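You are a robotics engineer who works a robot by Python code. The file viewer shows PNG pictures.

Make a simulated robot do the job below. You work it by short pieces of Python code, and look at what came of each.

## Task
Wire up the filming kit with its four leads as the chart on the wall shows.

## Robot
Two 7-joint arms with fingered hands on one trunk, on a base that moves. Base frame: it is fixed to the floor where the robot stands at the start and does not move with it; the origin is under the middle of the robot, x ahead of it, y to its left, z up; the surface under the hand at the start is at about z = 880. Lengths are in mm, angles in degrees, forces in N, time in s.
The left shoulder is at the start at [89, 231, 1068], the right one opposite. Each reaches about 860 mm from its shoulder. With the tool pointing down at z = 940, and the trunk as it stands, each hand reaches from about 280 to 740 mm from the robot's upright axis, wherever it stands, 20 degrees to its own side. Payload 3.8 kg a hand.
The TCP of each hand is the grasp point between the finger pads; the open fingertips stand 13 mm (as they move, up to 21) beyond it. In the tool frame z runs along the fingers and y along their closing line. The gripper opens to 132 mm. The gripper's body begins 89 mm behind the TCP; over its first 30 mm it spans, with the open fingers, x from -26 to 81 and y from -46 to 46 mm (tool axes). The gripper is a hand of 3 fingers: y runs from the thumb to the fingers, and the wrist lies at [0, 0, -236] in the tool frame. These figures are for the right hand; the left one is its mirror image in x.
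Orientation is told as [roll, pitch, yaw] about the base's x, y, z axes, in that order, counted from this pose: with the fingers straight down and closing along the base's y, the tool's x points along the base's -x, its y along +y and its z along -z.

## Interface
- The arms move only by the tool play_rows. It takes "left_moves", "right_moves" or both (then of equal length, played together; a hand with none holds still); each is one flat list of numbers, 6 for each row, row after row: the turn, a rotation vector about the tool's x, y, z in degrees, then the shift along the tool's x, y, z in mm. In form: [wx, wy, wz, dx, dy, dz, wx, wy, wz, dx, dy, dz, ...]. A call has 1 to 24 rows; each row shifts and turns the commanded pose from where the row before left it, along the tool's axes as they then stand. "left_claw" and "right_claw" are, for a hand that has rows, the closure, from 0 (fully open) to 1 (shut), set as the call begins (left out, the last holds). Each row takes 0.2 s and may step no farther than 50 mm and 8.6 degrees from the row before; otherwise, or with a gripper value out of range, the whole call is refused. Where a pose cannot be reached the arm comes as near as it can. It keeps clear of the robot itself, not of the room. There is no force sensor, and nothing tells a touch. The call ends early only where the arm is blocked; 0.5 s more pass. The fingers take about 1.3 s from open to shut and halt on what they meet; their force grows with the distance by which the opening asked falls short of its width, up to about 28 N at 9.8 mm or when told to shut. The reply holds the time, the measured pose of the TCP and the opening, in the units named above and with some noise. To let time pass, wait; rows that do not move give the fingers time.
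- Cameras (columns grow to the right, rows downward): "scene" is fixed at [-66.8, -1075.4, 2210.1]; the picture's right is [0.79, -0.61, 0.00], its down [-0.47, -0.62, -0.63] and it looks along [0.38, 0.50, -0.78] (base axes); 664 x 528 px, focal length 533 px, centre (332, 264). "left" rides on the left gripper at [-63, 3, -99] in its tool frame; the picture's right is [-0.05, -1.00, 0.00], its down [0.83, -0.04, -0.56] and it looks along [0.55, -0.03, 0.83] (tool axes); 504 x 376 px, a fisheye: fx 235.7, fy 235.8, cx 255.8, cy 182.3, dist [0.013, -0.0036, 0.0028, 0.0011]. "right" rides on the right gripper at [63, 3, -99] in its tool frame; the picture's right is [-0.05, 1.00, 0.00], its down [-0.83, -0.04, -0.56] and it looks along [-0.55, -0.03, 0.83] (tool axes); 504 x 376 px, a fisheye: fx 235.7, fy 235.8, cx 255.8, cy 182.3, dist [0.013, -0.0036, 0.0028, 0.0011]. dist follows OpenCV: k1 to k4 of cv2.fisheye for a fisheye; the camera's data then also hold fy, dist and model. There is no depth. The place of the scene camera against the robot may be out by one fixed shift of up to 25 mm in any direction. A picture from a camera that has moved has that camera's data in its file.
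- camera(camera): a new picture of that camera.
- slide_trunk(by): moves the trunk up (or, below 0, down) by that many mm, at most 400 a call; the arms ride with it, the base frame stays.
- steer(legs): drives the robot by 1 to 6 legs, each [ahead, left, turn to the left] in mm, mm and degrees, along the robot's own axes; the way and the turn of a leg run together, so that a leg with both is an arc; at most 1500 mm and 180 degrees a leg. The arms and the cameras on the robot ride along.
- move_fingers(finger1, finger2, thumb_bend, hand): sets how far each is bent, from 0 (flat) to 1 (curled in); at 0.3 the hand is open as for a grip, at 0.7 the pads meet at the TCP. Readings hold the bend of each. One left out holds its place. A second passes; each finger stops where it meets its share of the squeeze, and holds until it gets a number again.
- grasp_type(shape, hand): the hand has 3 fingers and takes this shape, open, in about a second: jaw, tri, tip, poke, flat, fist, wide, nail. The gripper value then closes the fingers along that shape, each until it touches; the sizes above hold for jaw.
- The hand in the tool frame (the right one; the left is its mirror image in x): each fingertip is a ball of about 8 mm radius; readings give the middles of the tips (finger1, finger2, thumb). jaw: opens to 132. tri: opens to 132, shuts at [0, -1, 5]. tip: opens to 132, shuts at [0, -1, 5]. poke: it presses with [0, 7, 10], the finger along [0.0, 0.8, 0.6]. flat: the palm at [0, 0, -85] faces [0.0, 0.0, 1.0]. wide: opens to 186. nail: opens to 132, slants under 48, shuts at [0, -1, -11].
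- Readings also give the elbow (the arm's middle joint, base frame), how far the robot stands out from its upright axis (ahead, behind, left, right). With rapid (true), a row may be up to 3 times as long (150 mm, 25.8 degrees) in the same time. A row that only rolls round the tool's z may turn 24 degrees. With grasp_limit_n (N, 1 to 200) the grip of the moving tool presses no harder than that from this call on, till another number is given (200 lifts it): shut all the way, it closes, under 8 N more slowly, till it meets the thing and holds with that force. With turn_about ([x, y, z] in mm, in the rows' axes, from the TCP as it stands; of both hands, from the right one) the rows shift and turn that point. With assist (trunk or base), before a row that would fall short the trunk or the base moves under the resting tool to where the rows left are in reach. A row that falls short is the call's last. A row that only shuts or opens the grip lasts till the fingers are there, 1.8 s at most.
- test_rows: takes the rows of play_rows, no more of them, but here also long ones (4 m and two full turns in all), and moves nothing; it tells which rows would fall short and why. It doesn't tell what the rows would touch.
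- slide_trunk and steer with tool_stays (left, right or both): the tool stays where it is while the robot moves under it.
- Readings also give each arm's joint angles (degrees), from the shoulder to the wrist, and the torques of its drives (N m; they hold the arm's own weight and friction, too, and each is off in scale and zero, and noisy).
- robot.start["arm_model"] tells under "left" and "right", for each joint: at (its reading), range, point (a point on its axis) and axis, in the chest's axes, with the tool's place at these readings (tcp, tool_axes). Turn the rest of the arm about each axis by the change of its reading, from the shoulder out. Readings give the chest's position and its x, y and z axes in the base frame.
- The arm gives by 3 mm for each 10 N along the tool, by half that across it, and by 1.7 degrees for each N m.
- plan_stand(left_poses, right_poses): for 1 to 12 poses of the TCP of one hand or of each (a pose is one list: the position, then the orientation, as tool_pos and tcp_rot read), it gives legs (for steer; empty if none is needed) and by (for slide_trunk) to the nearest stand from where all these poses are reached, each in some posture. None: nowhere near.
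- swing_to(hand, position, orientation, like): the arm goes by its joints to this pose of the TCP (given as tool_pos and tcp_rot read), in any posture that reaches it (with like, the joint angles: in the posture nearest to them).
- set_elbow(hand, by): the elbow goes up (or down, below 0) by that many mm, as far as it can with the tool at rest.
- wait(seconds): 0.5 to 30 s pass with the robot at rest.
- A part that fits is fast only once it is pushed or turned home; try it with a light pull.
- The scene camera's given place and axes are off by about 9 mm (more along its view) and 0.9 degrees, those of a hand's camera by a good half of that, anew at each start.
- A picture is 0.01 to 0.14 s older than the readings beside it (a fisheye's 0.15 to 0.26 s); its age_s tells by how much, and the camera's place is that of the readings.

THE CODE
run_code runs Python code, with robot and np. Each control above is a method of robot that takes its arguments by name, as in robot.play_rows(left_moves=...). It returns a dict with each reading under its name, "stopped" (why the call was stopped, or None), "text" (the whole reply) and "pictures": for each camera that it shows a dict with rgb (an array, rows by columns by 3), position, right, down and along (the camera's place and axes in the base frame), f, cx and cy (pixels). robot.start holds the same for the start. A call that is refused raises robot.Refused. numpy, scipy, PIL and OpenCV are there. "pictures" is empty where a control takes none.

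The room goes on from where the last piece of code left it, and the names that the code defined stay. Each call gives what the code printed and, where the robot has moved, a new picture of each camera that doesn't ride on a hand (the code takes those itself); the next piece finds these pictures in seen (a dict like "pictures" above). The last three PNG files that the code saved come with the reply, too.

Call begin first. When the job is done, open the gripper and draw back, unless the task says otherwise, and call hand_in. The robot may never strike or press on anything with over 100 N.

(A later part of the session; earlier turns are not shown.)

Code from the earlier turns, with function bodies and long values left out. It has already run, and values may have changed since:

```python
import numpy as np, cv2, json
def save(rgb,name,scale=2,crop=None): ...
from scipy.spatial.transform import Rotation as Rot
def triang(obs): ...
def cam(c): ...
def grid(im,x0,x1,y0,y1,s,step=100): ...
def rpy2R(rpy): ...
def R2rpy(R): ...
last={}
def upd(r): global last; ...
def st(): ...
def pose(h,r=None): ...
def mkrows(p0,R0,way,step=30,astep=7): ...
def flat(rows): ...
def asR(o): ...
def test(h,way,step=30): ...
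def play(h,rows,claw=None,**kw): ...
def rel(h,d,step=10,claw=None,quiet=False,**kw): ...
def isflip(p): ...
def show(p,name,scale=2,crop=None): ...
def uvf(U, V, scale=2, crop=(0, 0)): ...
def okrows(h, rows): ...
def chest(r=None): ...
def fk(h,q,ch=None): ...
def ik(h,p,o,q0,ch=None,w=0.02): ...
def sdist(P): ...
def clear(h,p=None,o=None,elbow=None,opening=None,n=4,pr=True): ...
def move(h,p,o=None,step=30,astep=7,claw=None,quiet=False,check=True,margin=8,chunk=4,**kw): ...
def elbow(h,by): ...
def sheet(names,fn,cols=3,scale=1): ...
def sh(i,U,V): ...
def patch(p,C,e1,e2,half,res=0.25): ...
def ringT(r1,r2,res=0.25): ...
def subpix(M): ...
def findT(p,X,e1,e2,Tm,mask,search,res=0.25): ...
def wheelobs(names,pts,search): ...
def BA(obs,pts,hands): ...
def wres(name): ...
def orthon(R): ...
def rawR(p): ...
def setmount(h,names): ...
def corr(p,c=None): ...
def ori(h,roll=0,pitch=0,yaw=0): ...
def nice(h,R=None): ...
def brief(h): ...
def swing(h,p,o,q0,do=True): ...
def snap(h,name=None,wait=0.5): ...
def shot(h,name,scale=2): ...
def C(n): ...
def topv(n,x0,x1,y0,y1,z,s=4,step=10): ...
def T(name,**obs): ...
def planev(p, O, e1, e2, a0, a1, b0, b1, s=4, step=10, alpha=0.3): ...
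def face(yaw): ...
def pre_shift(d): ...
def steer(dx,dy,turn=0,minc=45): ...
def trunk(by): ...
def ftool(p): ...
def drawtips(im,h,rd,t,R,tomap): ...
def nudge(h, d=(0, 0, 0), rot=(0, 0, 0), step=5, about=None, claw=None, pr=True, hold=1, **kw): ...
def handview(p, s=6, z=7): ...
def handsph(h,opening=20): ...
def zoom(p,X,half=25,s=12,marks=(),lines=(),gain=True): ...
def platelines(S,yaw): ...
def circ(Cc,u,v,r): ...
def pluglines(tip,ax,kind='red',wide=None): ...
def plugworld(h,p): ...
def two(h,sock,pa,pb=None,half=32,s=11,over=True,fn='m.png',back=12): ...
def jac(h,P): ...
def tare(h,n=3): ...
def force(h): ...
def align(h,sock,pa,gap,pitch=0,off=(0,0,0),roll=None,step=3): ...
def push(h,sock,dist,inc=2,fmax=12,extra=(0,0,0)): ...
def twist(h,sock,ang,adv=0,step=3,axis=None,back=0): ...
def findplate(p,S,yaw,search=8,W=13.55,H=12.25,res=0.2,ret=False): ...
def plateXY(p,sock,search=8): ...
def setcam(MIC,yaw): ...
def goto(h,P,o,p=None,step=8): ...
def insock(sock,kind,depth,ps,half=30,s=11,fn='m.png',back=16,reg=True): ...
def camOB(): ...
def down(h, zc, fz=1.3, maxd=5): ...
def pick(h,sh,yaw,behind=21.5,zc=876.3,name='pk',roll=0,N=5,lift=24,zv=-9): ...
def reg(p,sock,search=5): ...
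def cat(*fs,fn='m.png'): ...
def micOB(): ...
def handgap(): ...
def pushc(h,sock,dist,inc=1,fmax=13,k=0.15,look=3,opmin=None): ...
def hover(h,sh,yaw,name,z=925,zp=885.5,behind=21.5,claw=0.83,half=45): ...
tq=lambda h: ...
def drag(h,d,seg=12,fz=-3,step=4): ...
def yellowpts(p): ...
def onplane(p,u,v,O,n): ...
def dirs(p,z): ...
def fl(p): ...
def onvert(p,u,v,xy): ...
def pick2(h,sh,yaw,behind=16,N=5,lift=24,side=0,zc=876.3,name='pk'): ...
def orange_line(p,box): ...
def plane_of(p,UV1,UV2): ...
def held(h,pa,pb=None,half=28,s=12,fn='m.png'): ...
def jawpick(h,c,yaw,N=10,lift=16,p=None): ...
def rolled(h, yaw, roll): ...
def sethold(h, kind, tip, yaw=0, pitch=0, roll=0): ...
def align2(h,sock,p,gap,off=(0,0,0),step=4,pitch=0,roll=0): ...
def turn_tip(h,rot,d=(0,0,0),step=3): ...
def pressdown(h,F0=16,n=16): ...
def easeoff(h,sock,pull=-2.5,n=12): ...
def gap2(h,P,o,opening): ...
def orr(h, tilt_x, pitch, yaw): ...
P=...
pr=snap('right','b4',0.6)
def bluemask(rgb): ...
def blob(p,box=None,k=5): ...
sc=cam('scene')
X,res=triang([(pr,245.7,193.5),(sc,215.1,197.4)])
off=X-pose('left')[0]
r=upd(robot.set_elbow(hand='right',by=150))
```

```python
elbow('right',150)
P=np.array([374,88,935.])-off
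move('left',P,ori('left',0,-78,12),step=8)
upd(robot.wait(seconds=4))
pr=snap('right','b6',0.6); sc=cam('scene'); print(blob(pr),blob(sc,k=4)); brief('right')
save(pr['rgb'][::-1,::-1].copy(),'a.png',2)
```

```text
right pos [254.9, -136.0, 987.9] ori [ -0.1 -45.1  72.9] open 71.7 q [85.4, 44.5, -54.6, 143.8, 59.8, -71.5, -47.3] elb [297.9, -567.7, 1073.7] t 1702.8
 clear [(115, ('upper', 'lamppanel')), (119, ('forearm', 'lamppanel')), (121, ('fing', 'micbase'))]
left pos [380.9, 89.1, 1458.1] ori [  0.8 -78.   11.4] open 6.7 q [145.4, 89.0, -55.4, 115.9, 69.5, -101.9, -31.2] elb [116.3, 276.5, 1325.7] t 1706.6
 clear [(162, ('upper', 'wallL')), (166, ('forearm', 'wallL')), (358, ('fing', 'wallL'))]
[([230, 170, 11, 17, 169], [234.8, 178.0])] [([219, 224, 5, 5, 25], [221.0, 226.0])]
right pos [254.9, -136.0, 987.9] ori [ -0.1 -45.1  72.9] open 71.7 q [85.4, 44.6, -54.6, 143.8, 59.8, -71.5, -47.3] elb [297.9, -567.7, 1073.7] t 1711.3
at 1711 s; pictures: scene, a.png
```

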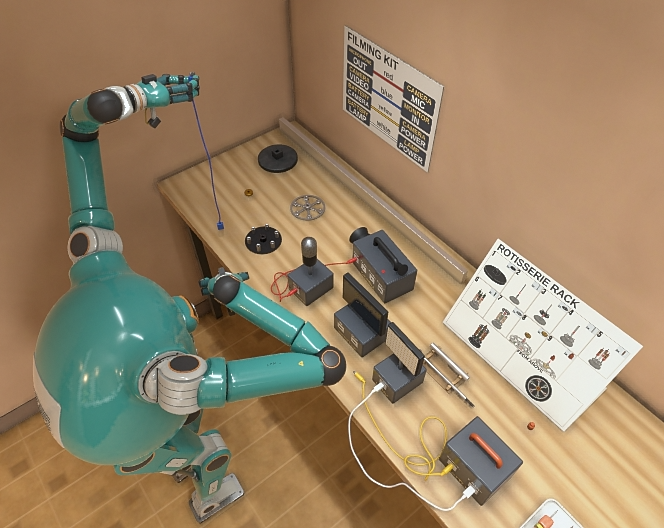

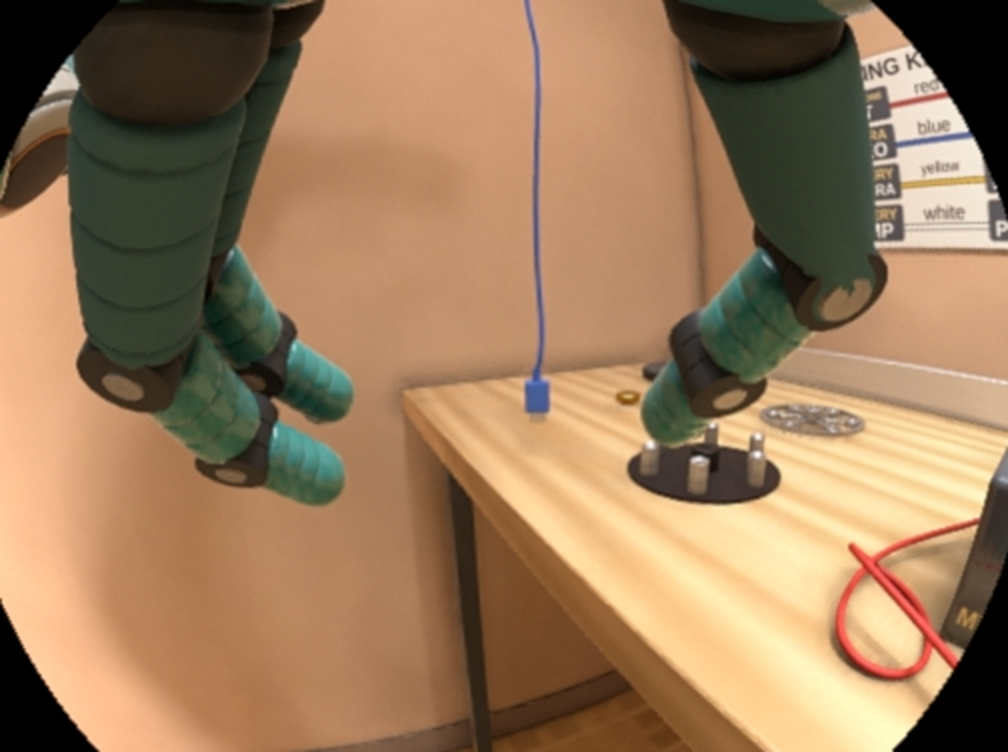

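```python
print(test('left',[((400,60,1520),ori('left',0,-78,0)),((595,-68,1520),ori('left',0,-78,-52)),((595,-68,1440),ori('left',0,-78,-52)),((520,-110,1330),ori('left',0,-70,-60)),((410,-170,1230),ori('left',0,-60,-70))])[:300])
move('left',(400,60,1520),ori('left',0,-78,0),step=10)
move('left',(595,-68,1520),ori('left',0,-78,-52),step=7,astep=2.5)
move('left',(595,-68,1455),ori('left',0,-78,-52),step=8)
upd(robot.wait(seconds=4))
pr=snap('right','b7',0.6); sc=cam('scene'); print(blob(pr,k=4),blob(sc,k=3)); brief('right')
save(pr['rgb'][::-1,::-1].copy(),'a.png',2)
```

```text
every row is in reach
left fingertips at the last pose, as now bent (base frame): [[399.0, -170.0, 1216.0], [404.0, -181.0, 1237.0], [423.0, -167.0, 1227.0]]
left pos [398.9, 63.2, 1519.2] ori [ -0.3 -78.1  -0.1] open 6.8 q [147.9, 83.8, -53.6, 100.4, 74.5, -93.2, -44.3] elb [129.1, 258.2, 1342.5] t 1713.5
 clear [(180, ('upper', 'wallL')), (184, ('forearm', 'wallL')), (373, ('fing', 'wallL'))]
left pos [597.3, -66.8, 1519.7] ori [  0.4 -78.1 -52. ] open 6.8 q [138.5, 49.7, -42.6, 27.4, 108.2, -74.0, -118.7] elb [251.8, 107.8, 1347.4] t 1722.8
 clear [(321, ('fing', 'wallB')), (322, ('tip', 'wallB')), (328, ('forearm', 'wallL'))]
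left pos [594.9, -68.7, 1455.7] ori [  0.7 -78.  -52.7] open 6.8 q [122.2, 60.1, -41.0, 56.2, 110.5, -64.3, -108.5] elb [257.5, 179.2, 1286.7] t 1725.1
 clear [(259, ('upper', 'wallL')), (263, ('forearm', 'wallL')), (323, ('fing', 'wallB'))]
[([67, 167, 10, 18, 147], [72.0, 175.7])] [([303, 221, 5, 7, 32], [304.9, 224.1])]
right pos [254.9, -136.0, 987.9] ori [ -0.1 -45.1  72.9] open 71.7 q [85.2, 44.6, -54.8, 143.7, 59.6, -71.4, -47.4] elb [298.5, -569.5, 1073.2] t 1729.7
at 1730 s; pictures: scene, a.png
```

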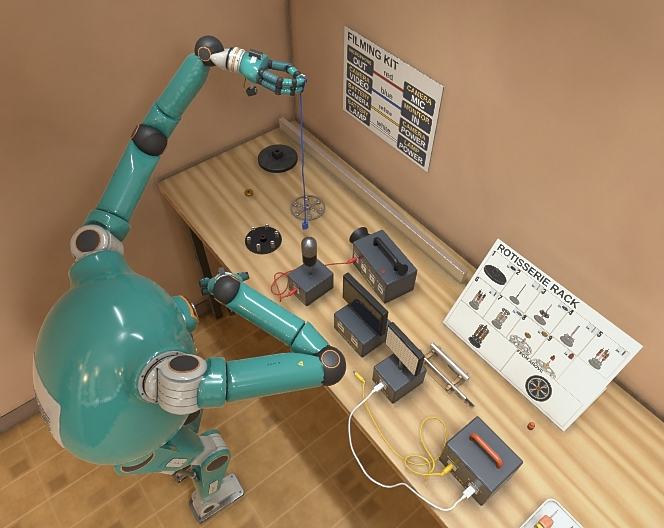

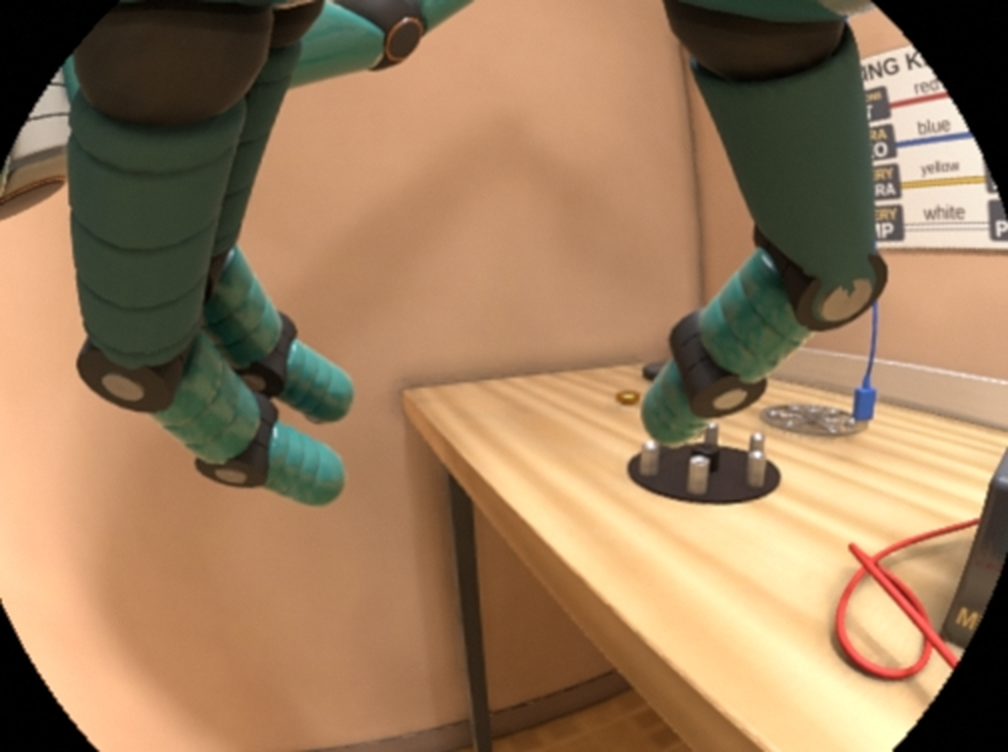

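```python
print(triang([(pr,72.0,175.7),(sc,304.9,224.1)]))
o=ori('left',0,-78,-52)
move('left',(590,-70,1427),o,step=5,quiet=True)
move('left',(562,-83,1410),o,step=5,quiet=True); p1=snap('right','b8',0.6)
move('left',(518,-100,1370),ori('left',0,-74,-55),step=6); p2=snap('right','b9',0.8)
save(np.hstack([zoom(p,(560,-85,920),half=70,s=4)[0] for p in (p1,p2)]),'a.png',1)
save(cam('scene')['rgb'][150:330,200:380],'b.png',4)
```

```text
(array([594.6, -59.4, 932.1]), array([5., 5.]))
left pos [518.8, -101.3, 1369.5] ori [  0.5 -74.  -55.2] open 6.4 q [111.1, 73.3, -41.7, 89.9, 111.1, -54.7, -92.7] elb [223.9, 246.0, 1245.9] t 1736.8
 clear [(192, ('upper', 'wallL')), (196, ('forearm', 'wallL')), (271, ('tip', 'mic'))]
at 1738 s; pictures: scene, a.png, b.png
```

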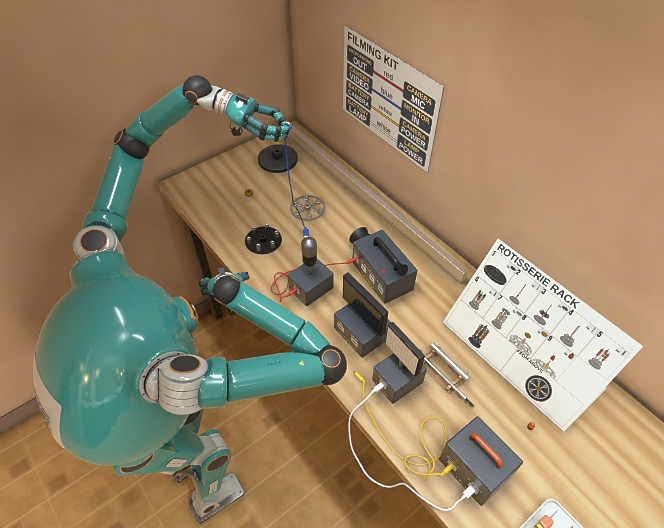

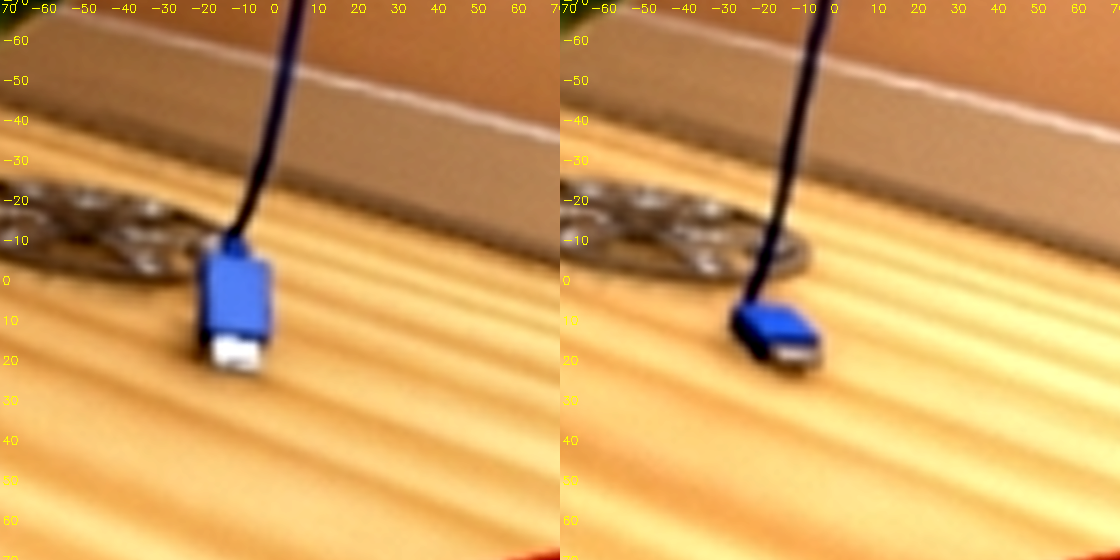

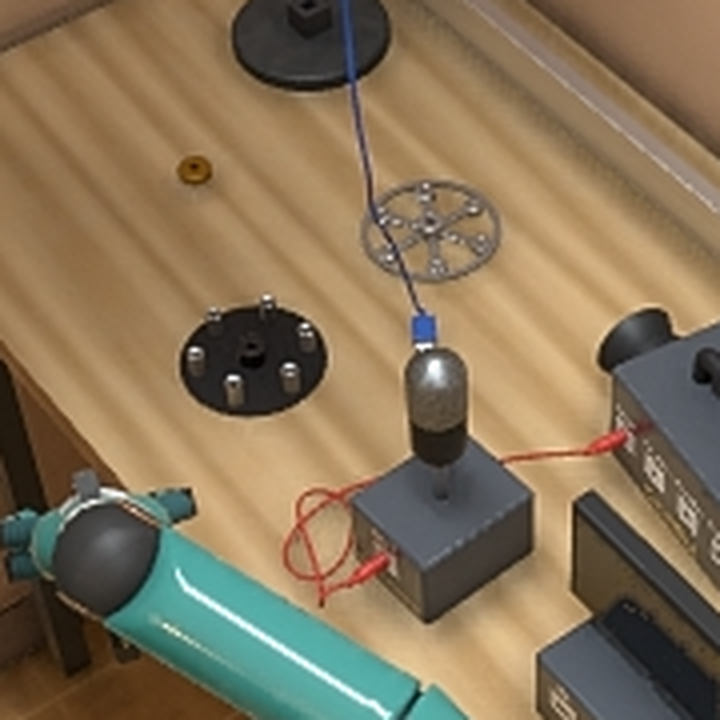

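```python
move('left',(570,-75,1405),o,step=6,quiet=True)
move('left',(600,-58,1445),o,step=5,quiet=True); upd(robot.wait(seconds=3)); p0=snap('right','b8')
move('left',(600,-58,1432),o,step=4,quiet=True); upd(robot.wait(seconds=1)); p1=snap('right','b8')
move('left',(545,-84,1424),o,step=5,quiet=True); p2=snap('right','b9',0.8)
move('left',(515,-98,1408),o,step=5,quiet=True); p3=snap('right','b9',0.8)
save(np.hstack([zoom(p,(570,-75,915),half=50,s=4)[0] for p in (p0,p1,p2,p3)]),'a.png',1)
save(cam('scene')['rgb'][150:330,200:380],'b.png',4)
```

```text
at 1757 s; pictures: scene, a.png, b.png
```

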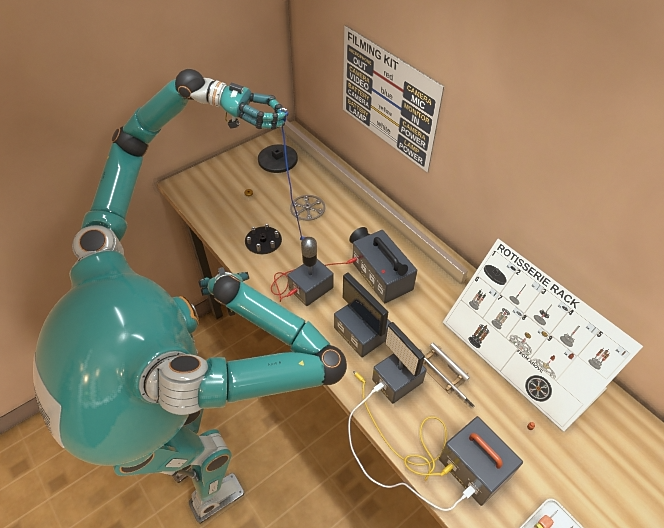

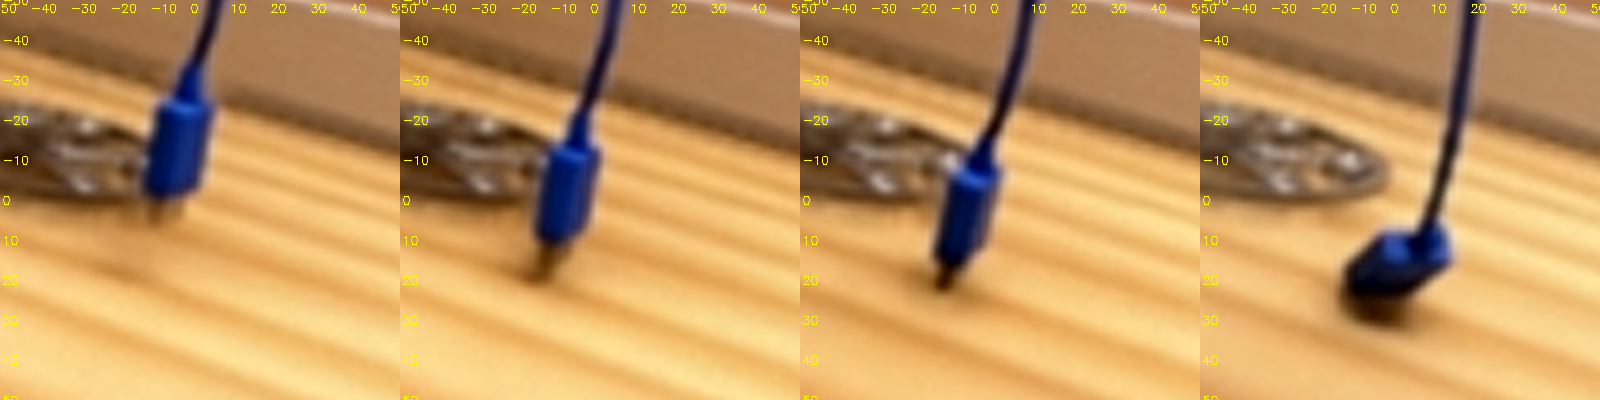

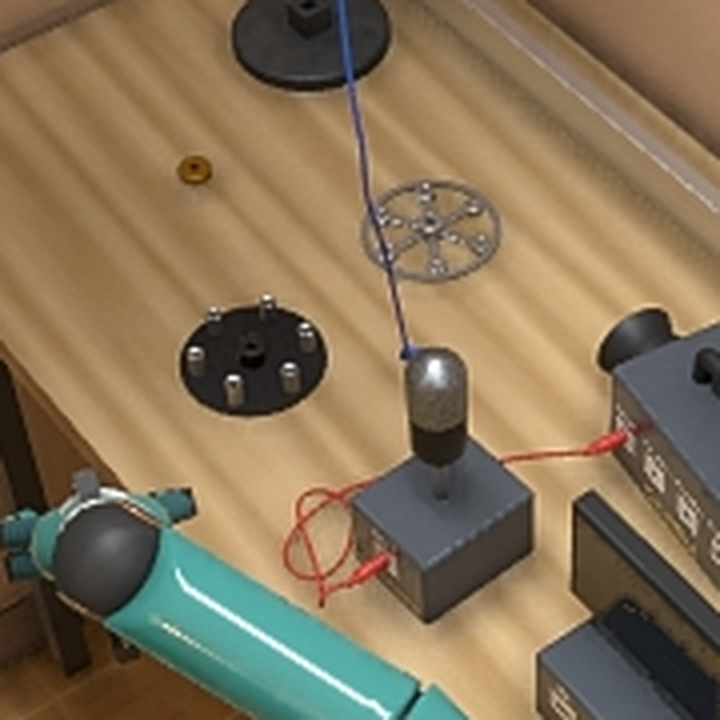

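```python
move('left',(480,-110,1365),ori('left',0,-74,-56),step=6,quiet=True); p1=snap('right','b9',0.8)
move('left',(420,-128,1300),ori('left',0,-68,-62),step=7); p2=snap('right','b10',0.8)
save(np.hstack([zoom(p,(540,-90,915),half=70,s=4)[0] for p in (p1,p2)]),'a.png',1)
move('right',(255,-150,1040),ori('right',0,-15,50),step=15,astep=4)
move('right',(280,-370,1130),ori('right',0,0,10),step=20,astep=4); handgap()
save(cam('scene')['rgb'][150:330,200:380],'b.png',4)
```

```text
left pos [418.5, -129.7, 1300.1] ori [ -0.  -68.3 -61.9] open 7.2 q [102.7, 82.1, -38.5, 112.3, 115.4, -50.9, -86.7] elb [184.4, 280.6, 1230.7] t 1763.7
 clear [(157, ('upper', 'wallL')), (161, ('forearm', 'wallL')), (207, ('tip', 'mic'))]
right pos [255.4, -149.4, 1040.7] ori [  0.  -15.1  50. ] open 71.7 q [110.6, 32.2, -53.9, 124.0, 92.1, -98.0, -24.0] elb [328.3, -459.3, 1189.3] t 1767.6
 clear [(151, ('upper', 'screen')), (152, ('fing', 'micbase')), (152, ('tip', 'micbase'))]
right pos [279.9, -372.6, 1127.7] ori [ 0.1  0.3 10.3] open 71.7 q [116.7, 72.3, -54.7, 122.0, 123.5, -105.4, -16.1] elb [228.5, -648.0, 1270.2] t 1771.8
 clear [(185, ('fing', 'mic')), (185, ('tip', 'mic')), (204, ('tip', 'screen'))]
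hand gap 211
at 1772 s; pictures: scene, a.png, b.png
```

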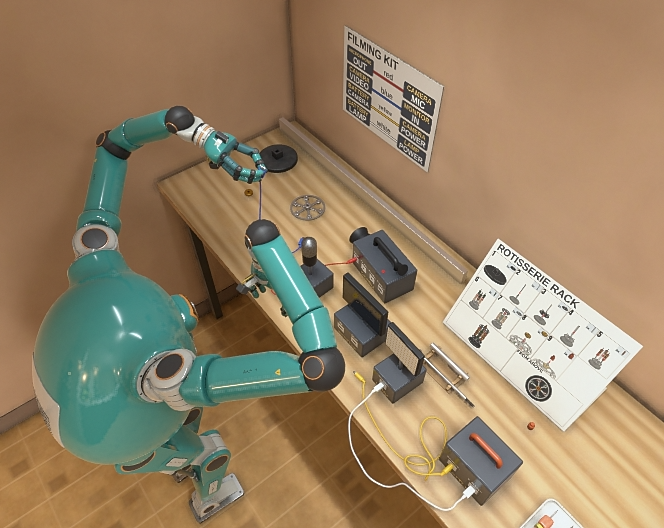

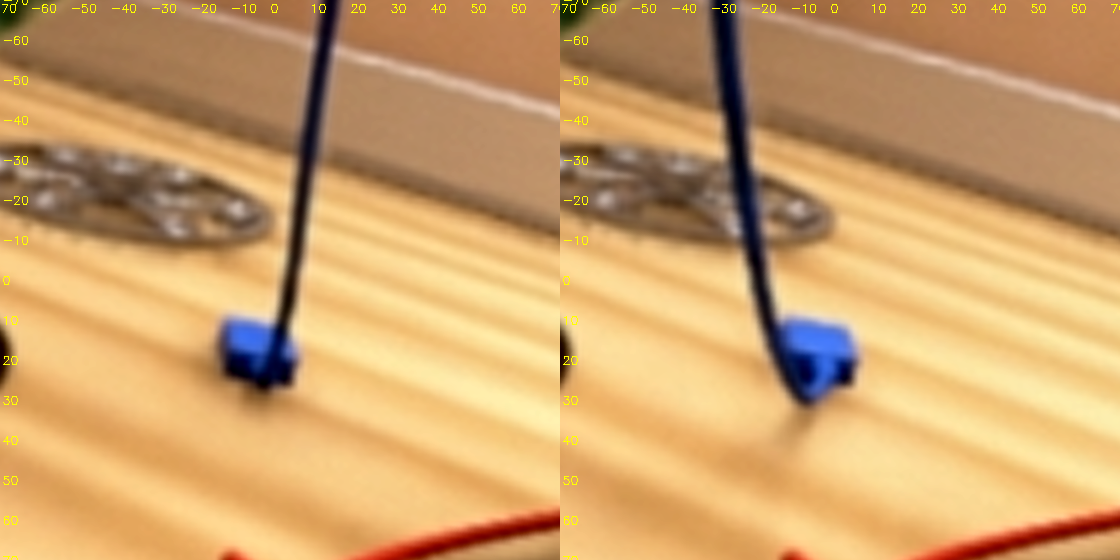

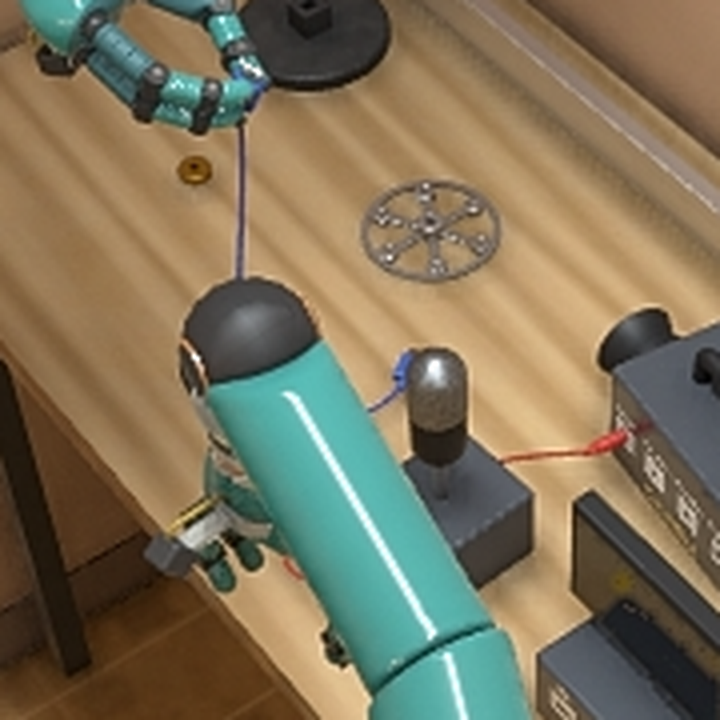

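```python
r=upd(robot.steer(legs=[[-10,-260,0]],tool_stays='left')); print(r['robot x, y, heading'],r.get('stopped')); brief('left'); brief('right'); clear('left'); clear('right')
def lo(pitch,yaw,roll): # plug heading yaw, nose up by -pitch, hand rolled about the plug axis
    R=ori('left',0,pitch,yaw); a=R@np.array([1.,0,0]); return Rot.from_rotvec(np.radians(roll)*a).as_matrix()@R
W=[((355,-175,1215),lo(-60,-75,8)),((355,-290,1100),lo(-50,-88,20)),((372,-390,995),lo(-30,-90,35)),((378,-450,925),lo(-8,-90,48)),((380,-462,900),lo(0,-90,50))]
print(test('left',W)[:500])
for P,o in W: print(P,round(gap2('left',P,o,7)),clear('left',P,o,False,7,n=2,pr=False))
```

```text
[-68.2, -473.8, 0.1] None
left pos [419.9, -132.2, 1300.0] ori [ -0.1 -68.2 -62.1] open 6.4 q [72.4, 104.1, -22.9, 83.1, 154.2, -73.3, -136.7] elb [58.8, 70.7, 1231.5] t 1777.9
right pos [271.5, -632.7, 1129.6] ori [ 0.1  0.2 10.3] open 71.7 q [117.5, 72.3, -54.3, 121.9, 123.9, -105.9, -15.8] elb [220.5, -910.1, 1271.4] t 1777.9
 clear [(206, ('tip', 'mic')), (220, ('fing', 'mic')), (286, ('hcam', 'mic')), (293, ('body', 'mic'))]
 clear [(180, ('fing', 'lamppanel')), (180, ('tip', 'lamppanel')), (205, ('hbox', 'lamppanel')), (213, ('body', 'lamppanel'))]
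every row is in reach
left fingertips at the last pose, as now bent (base frame): [[377.0, -450.0, 889.0], [378.0, -474.0, 890.0], [390.0, -461.0, 906.0]]
(355, -175, 1215) 374 [(152, ('tip', 'mic')), (161, ('fing', 'mic'))]
(355, -290, 1100) 265 [(79, ('fing', 'mic')), (85, ('tip', 'mic'))]
(372, -390, 995) 184 [(76, ('tip', 'monbase')), (87, ('fing', 'monbase'))]
(378, -450, 925) 115 [(57, ('tip', 'monbase')), (59, ('fing', 'monbase'))]
(380, -462, 900) 102 [(55, ('tip', 'monbase')), (58, ('fing', 'monbase'))]
at 1778 s; pictures: scene
```

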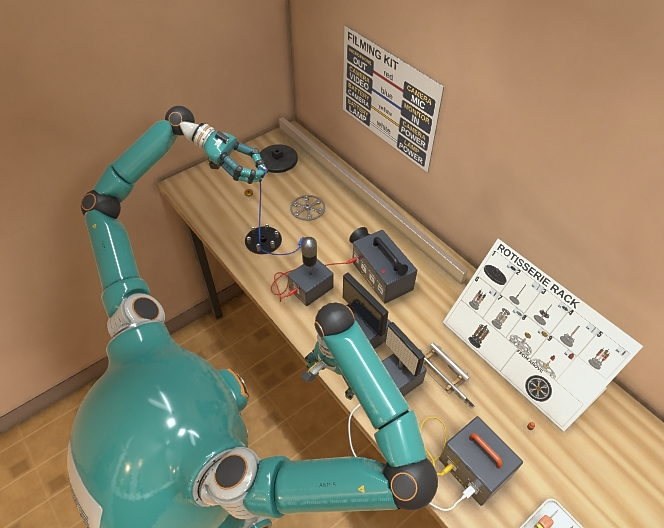

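```python
_clear0=clear
def clear(h,p=None,o=None,elbow=None,opening=None,n=4,pr=True):
    b=_clear0(h,p,o,elbow,opening,400,False)
    if elbow is not False:
        p0,R0=pose(h);p=p0 if p is None else np.asarray(p,float);R=R0 if o is None else asR(o)
        e=np.array(last[h+'_elbow'] if elbow is None else elbow,float);w=p+R@np.array([0,0,-236.])
        d=min(np.hypot(max(0,322-q[0]),max(0,q[2]-880))-60 for q in [e+t*(w-e) for t in np.linspace(0,1,8)])
        b=sorted(b+[(round(float(d)),('forearm','bench'))])
    b=b[:n]
    if pr:print(' clear',b)
    return b
move('left',W[0][0],W[0][1],step=8,astep=3); s1=cam('scene')['rgb']
move('left',W[1][0],W[1][1],step=8,astep=3); s2=cam('scene')['rgb']; handgap()
save(np.hstack([s[190:370,220:370] for s in (s1,s2)]),'a.png',4)
```

```text
left pos [353.0, -174.6, 1215.0] ori [  8.  -60.1 -75. ] open 6.3 q [87.0, 120.4, -53.2, 107.5, 164.7, -62.7, -152.9] elb [-18.5, 67.5, 1266.9] t 1781.2
 clear [(153, ('tip', 'mic')), (162, ('fing', 'mic')), (239, ('body', 'mic'))]
left pos [356.6, -289.4, 1099.0] ori [ 20.  -50.1 -87.9] open 6.3 q [80.7, 109.4, -49.2, 130.8, 133.1, -38.3, -133.6] elb [43.6, 70.5, 1243.0] t 1785.8
 clear [(77, ('fing', 'mic')), (83, ('tip', 'mic')), (124, ('body', 'mic'))]
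hand gap 266
at 1786 s; pictures: scene, a.png
```

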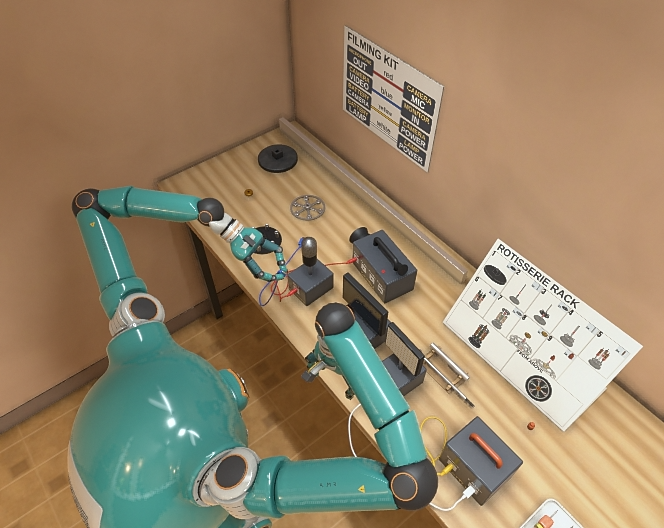

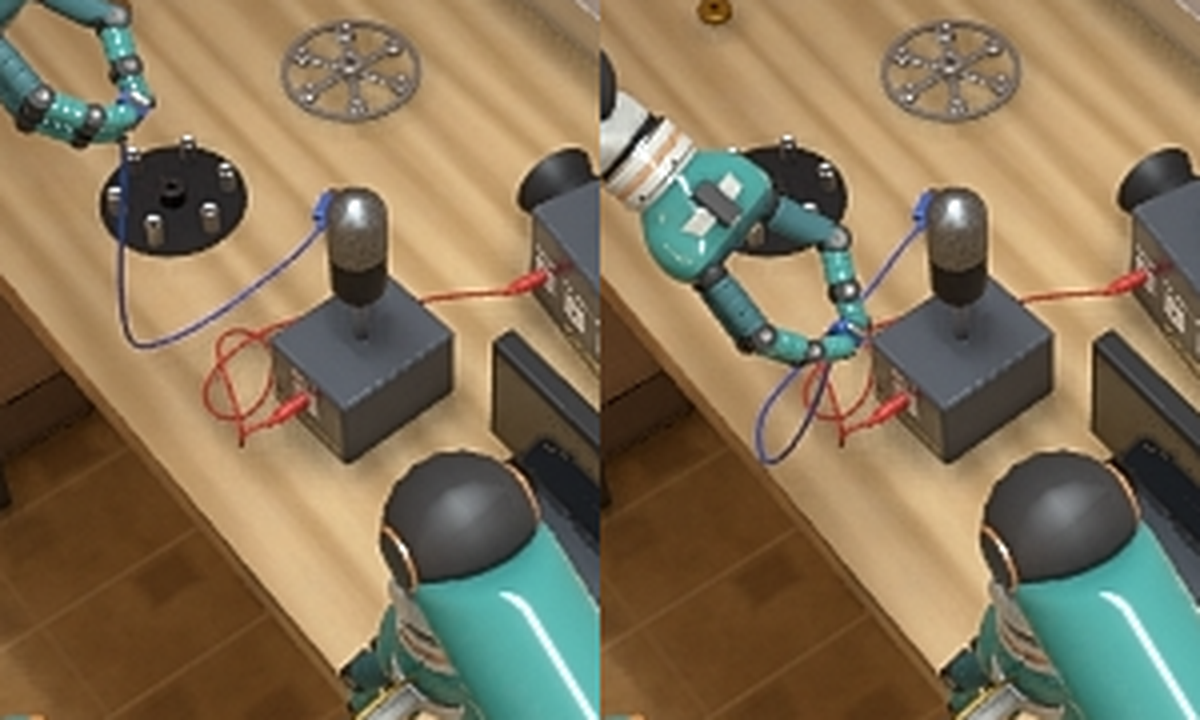

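```python
move('left',(385,-400,1050),lo(-42,-90,25),step=8,astep=3); s1=cam('scene')['rgb']
move('left',(388,-455,985),lo(-28,-90,35),step=8,astep=3); s2=cam('scene')['rgb']; handgap()
save(np.hstack([s[220:400,230:380] for s in (s1,s2)]),'a.png',4)
pl=snap('left','b11',0.6); save(pl['rgb'][::-1,::-1].copy(),'b.png',2)
```

```text
left pos [384.4, -399.8, 1049.8] ori [ 24.9 -42.1 -90.1] open 6.3 q [91.6, 80.1, -57.0, 134.1, 81.5, -48.7, -86.8] elb [185.9, 24.3, 1188.7] t 1789.4
 clear [(81, ('fing', 'screen')), (86, ('tip', 'screen')), (106, ('body', 'mic'))]
left pos [389.0, -455.8, 984.7] ori [ 35.2 -27.8 -90.1] open 6.2 q [97.2, 57.5, -69.2, 135.9, 50.6, -73.1, -64.9] elb [271.1, -66.7, 1159.0] t 1792.1
 clear [(56, ('tip', 'monbase')), (66, ('fing', 'monbase')), (83, ('fing', 'screen'))]
hand gap 125
at 1793 s; pictures: scene, a.png, b.png
```

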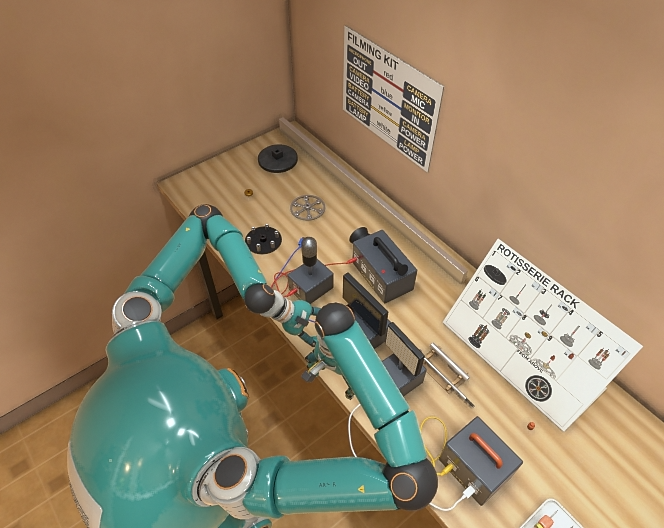

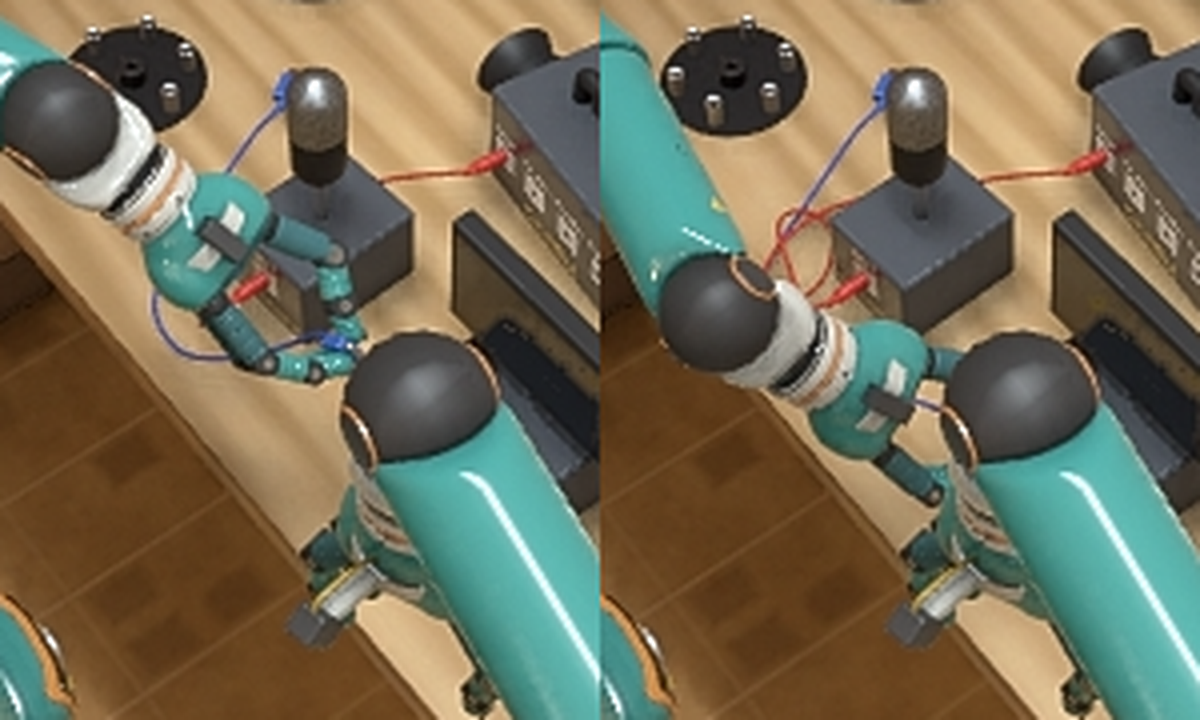

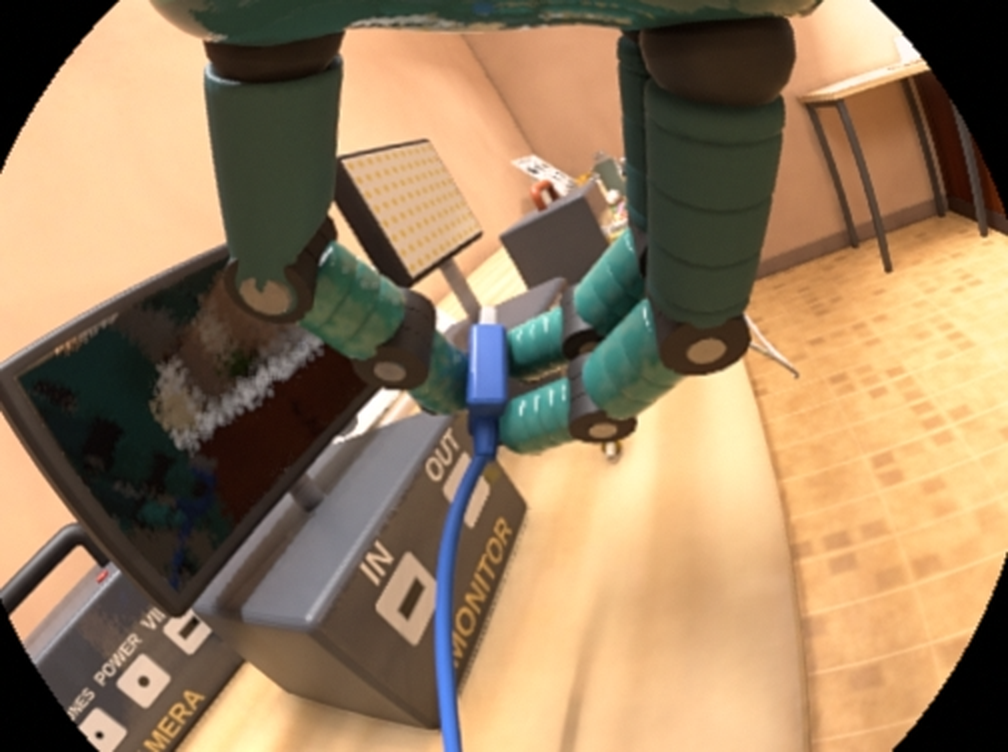

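```python
r=upd(robot.steer(legs=[[-90,-20,0]],tool_stays='left')); print(r['robot x, y, heading'],r.get('stopped')); brief('left'); brief('right'); clear('left'); clear('right')
move('left',(385,-478,935),lo(-10,-90,46),step=6,astep=3); handgap()
pl=snap('left','b12',0.6); save(pl['rgb'][::-1,::-1].copy(),'b.png',2)
save(cam('scene')['rgb'][220:400,230:400],'a.png',4)
```

```text
[-151.0, -490.3, 0.1] None
left pos [389.6, -455.3, 984.3] ori [ 35.2 -27.8 -90.1] open 6.0 q [96.3, 59.8, -69.3, 119.4, 56.7, -61.4, -80.9] elb [175.2, -77.0, 1157.9] t 1795.3
right pos [182.9, -654.0, 1127.9] ori [ 0.1  0.2 10.3] open 71.7 q [117.1, 72.3, -54.5, 121.9, 123.7, -105.6, -16.0] elb [131.2, -929.9, 1269.4] t 1795.3
 clear [(56, ('tip', 'monbase')), (66, ('fing', 'monbase')), (83, ('fing', 'screen')), (84, ('tip', 'screen'))]
 clear [(267, ('fing', 'lamppanel')), (267, ('tip', 'lamppanel')), (275, ('hbox', 'lamppanel')), (287, ('body', 'lamppanel'))]
left pos [383.7, -478.0, 936.0] ori [ 45.7 -10.1 -90. ] open 6.0 q [99.4, 44.4, -80.1, 118.6, 37.9, -81.9, -73.5] elb [213.5, -152.6, 1140.1] t 1797.8
 clear [(51, ('tip', 'monbase')), (53, ('fing', 'monbase')), (94, ('fing', 'screen'))]
hand gap 98
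at 1798 s; pictures: scene, b.png, a.png
```

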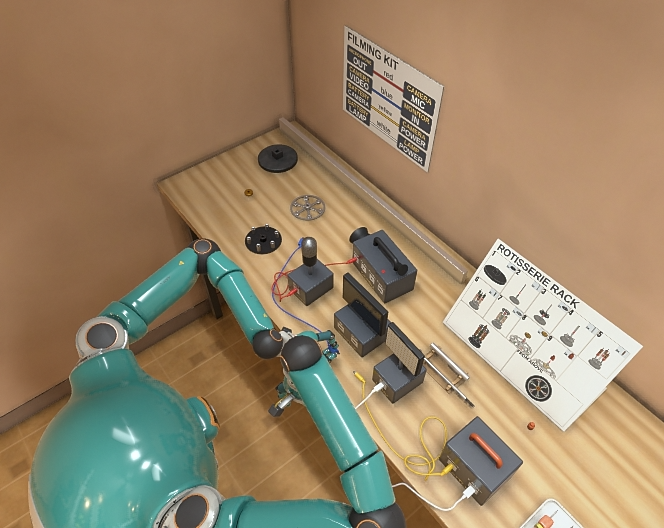

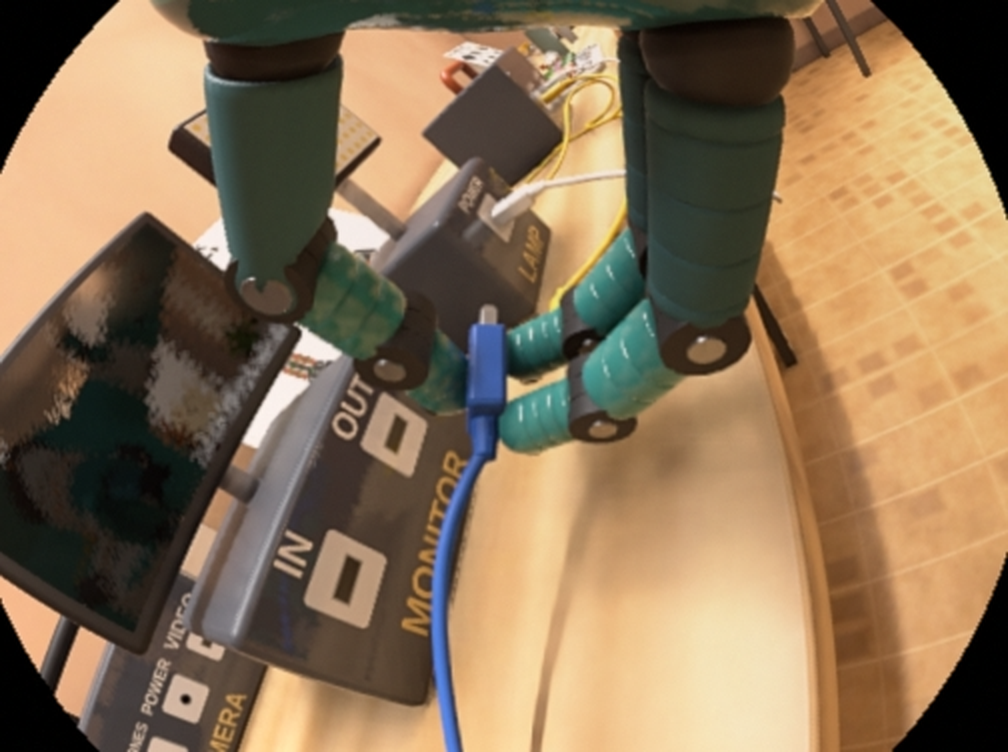

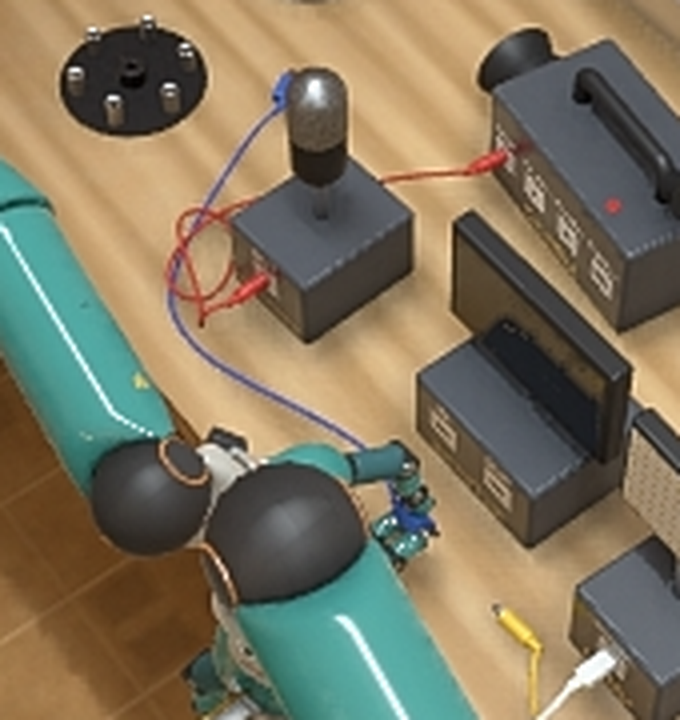

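```python
move('left',(382,-482,910),lo(0,-86,50),step=5,astep=3)
tare('left'); down('left',898,maxd=16)
p1=snap('left','b13',0.6)
nudge('left',(0,0,0.8),pr=False)
nudge('left',claw=0.88,grasp_limit_n=200,hold=5)
p2=snap('left','b14',0.6)
save(np.hstack([fl(p)[100:300,130:380] for p in (p1,p2)]),'a.png',3)
```

```text
left pos [382.7, -481.4, 909.5] ori [ 50.2   0.2 -85.7] open 6.0 q [100.8, 34.8, -86.2, 113.3, 33.8, -93.4, -71.5] elb [224.3, -204.8, 1127.9] t 1799.9
 clear [(53, ('tip', 'monbase')), (56, ('fing', 'monbase')), (103, ('fing', 'screen'))]
touch [381.9, -482.1, 902.7] [-0.8  0.6 -2.5]
left [382.6, -482.9, 906.0] [ 50.3   0.1 -85.9] op 14.0 tq [11.02, 2.17, 3.72, 1.15, 0.99, 0.52, 0.0] tips [[-12.7, 13.7, 3.5], [12.6, 14.1, 4.9], [0.1, -16.7, 3.1]]
at 1811 s; pictures: scene, a.png
```

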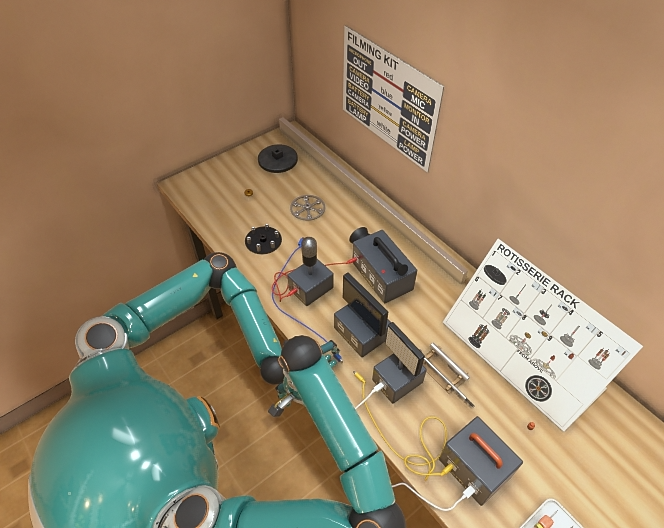

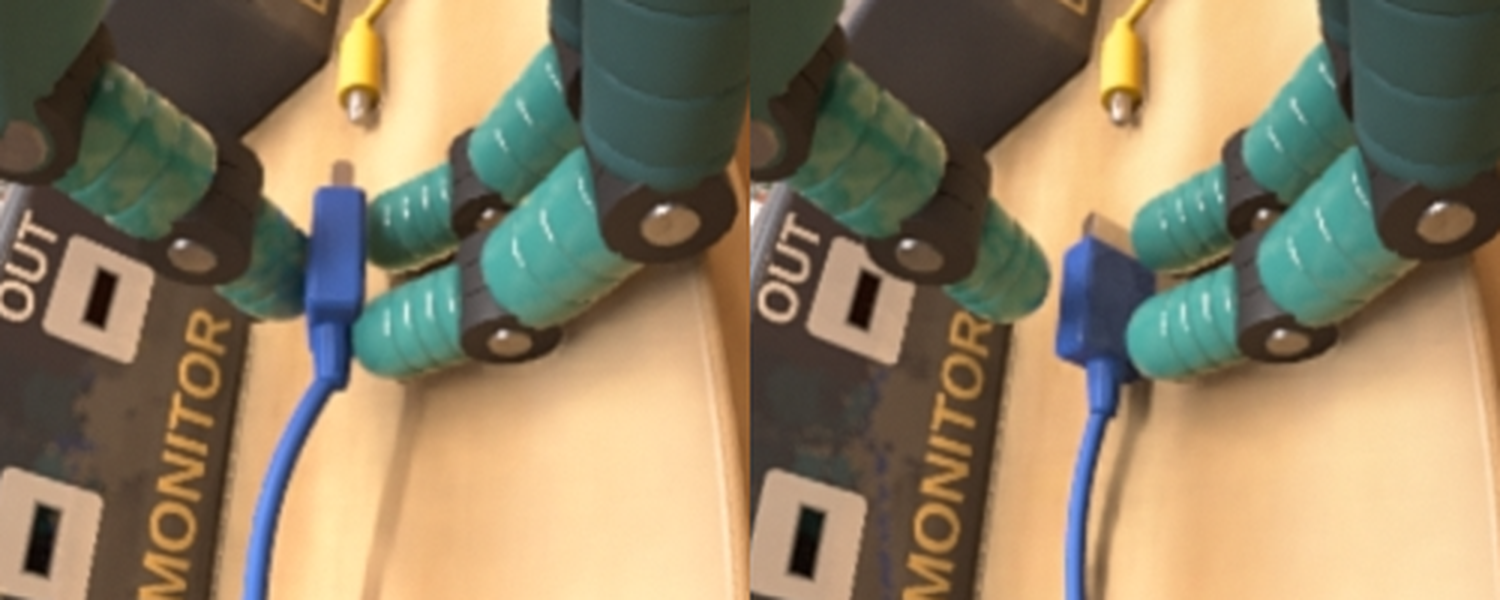

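```python
nudge('left',(-20,0,30),step=6,pr=False)
move('left',(370,-470,975),lo(0,-86,25),step=12,astep=5)
r=upd(robot.steer(legs=[[70,20,0]],tool_stays='left')); print(r['robot x, y, heading'],r.get('stopped')); brief('left'); brief('right'); handgap()
move('left',(380,-470,960),lo(0,-86,0),step=12,astep=5)
upd(robot.grasp_type(shape='nail',hand='left'))
nudge('left',claw=0.75,grasp_limit_n=200,hold=7,pr=True); clear('left')
pl=snap('left','b15',0.6)
save(topv('b15',340,440,-540,-420,889.5,8,5),'b.png',1); print(ftool(pl)[0])
```

```text
left pos [370.1, -472.1, 974.8] ori [ 25.2  -0.4 -85.9] open 14.6 q [105.8, 40.8, -69.9, 104.4, 69.3, -92.4, -90.7] elb [218.7, -182.3, 1170.3] t 1814.7
 clear [(65, ('tip', 'monbase')), (69, ('fing', 'monbase')), (94, ('fing', 'screen'))]
[-84.2, -473.0, 0.2] None
left pos [370.8, -471.8, 976.5] ori [ 25.2  -0.3 -85.9] open 14.6 q [107.5, 38.1, -70.2, 115.3, 71.1, -97.4, -77.5] elb [293.3, -181.4, 1178.4] t 1817.0
right pos [251.5, -633.4, 1128.6] ori [ 0.1  0.1 10.4] open 71.7 q [117.1, 72.3, -54.5, 121.9, 123.7, -105.7, -16.0] elb [202.6, -910.2, 1266.8] t 1817.0
hand gap 40
left pos [380.3, -469.3, 959.4] ori [ -0.2  -0.2 -85.9] open 14.6 q [103.6, 35.8, -64.9, 93.4, 90.9, -97.7, -96.4] elb [295.6, -185.2, 1155.4] t 1818.5
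 clear [(40, ('fing', 'monbase')), (43, ('tip', 'monbase')), (61, ('fing', 'screen'))]
left [380.0, -469.3, 959.2] [  0.   -0.2 -85.7] op 32.5 tq [15.99, 4.22, 6.49, -0.38, 0.03, 0.09, 0.0] tips [[-12.2, 24.4, -11.1], [12.3, 24.0, -11.6], [0.1, -25.7, -11.7]]
 clear [(30, ('fing', 'monbase')), (35, ('tip', 'monbase')), (47, ('fing', 'screen')), (69, ('body', 'screen'))]
[ 379.3 -469.6  959.7]
at 1824 s; pictures: scene, b.png
```

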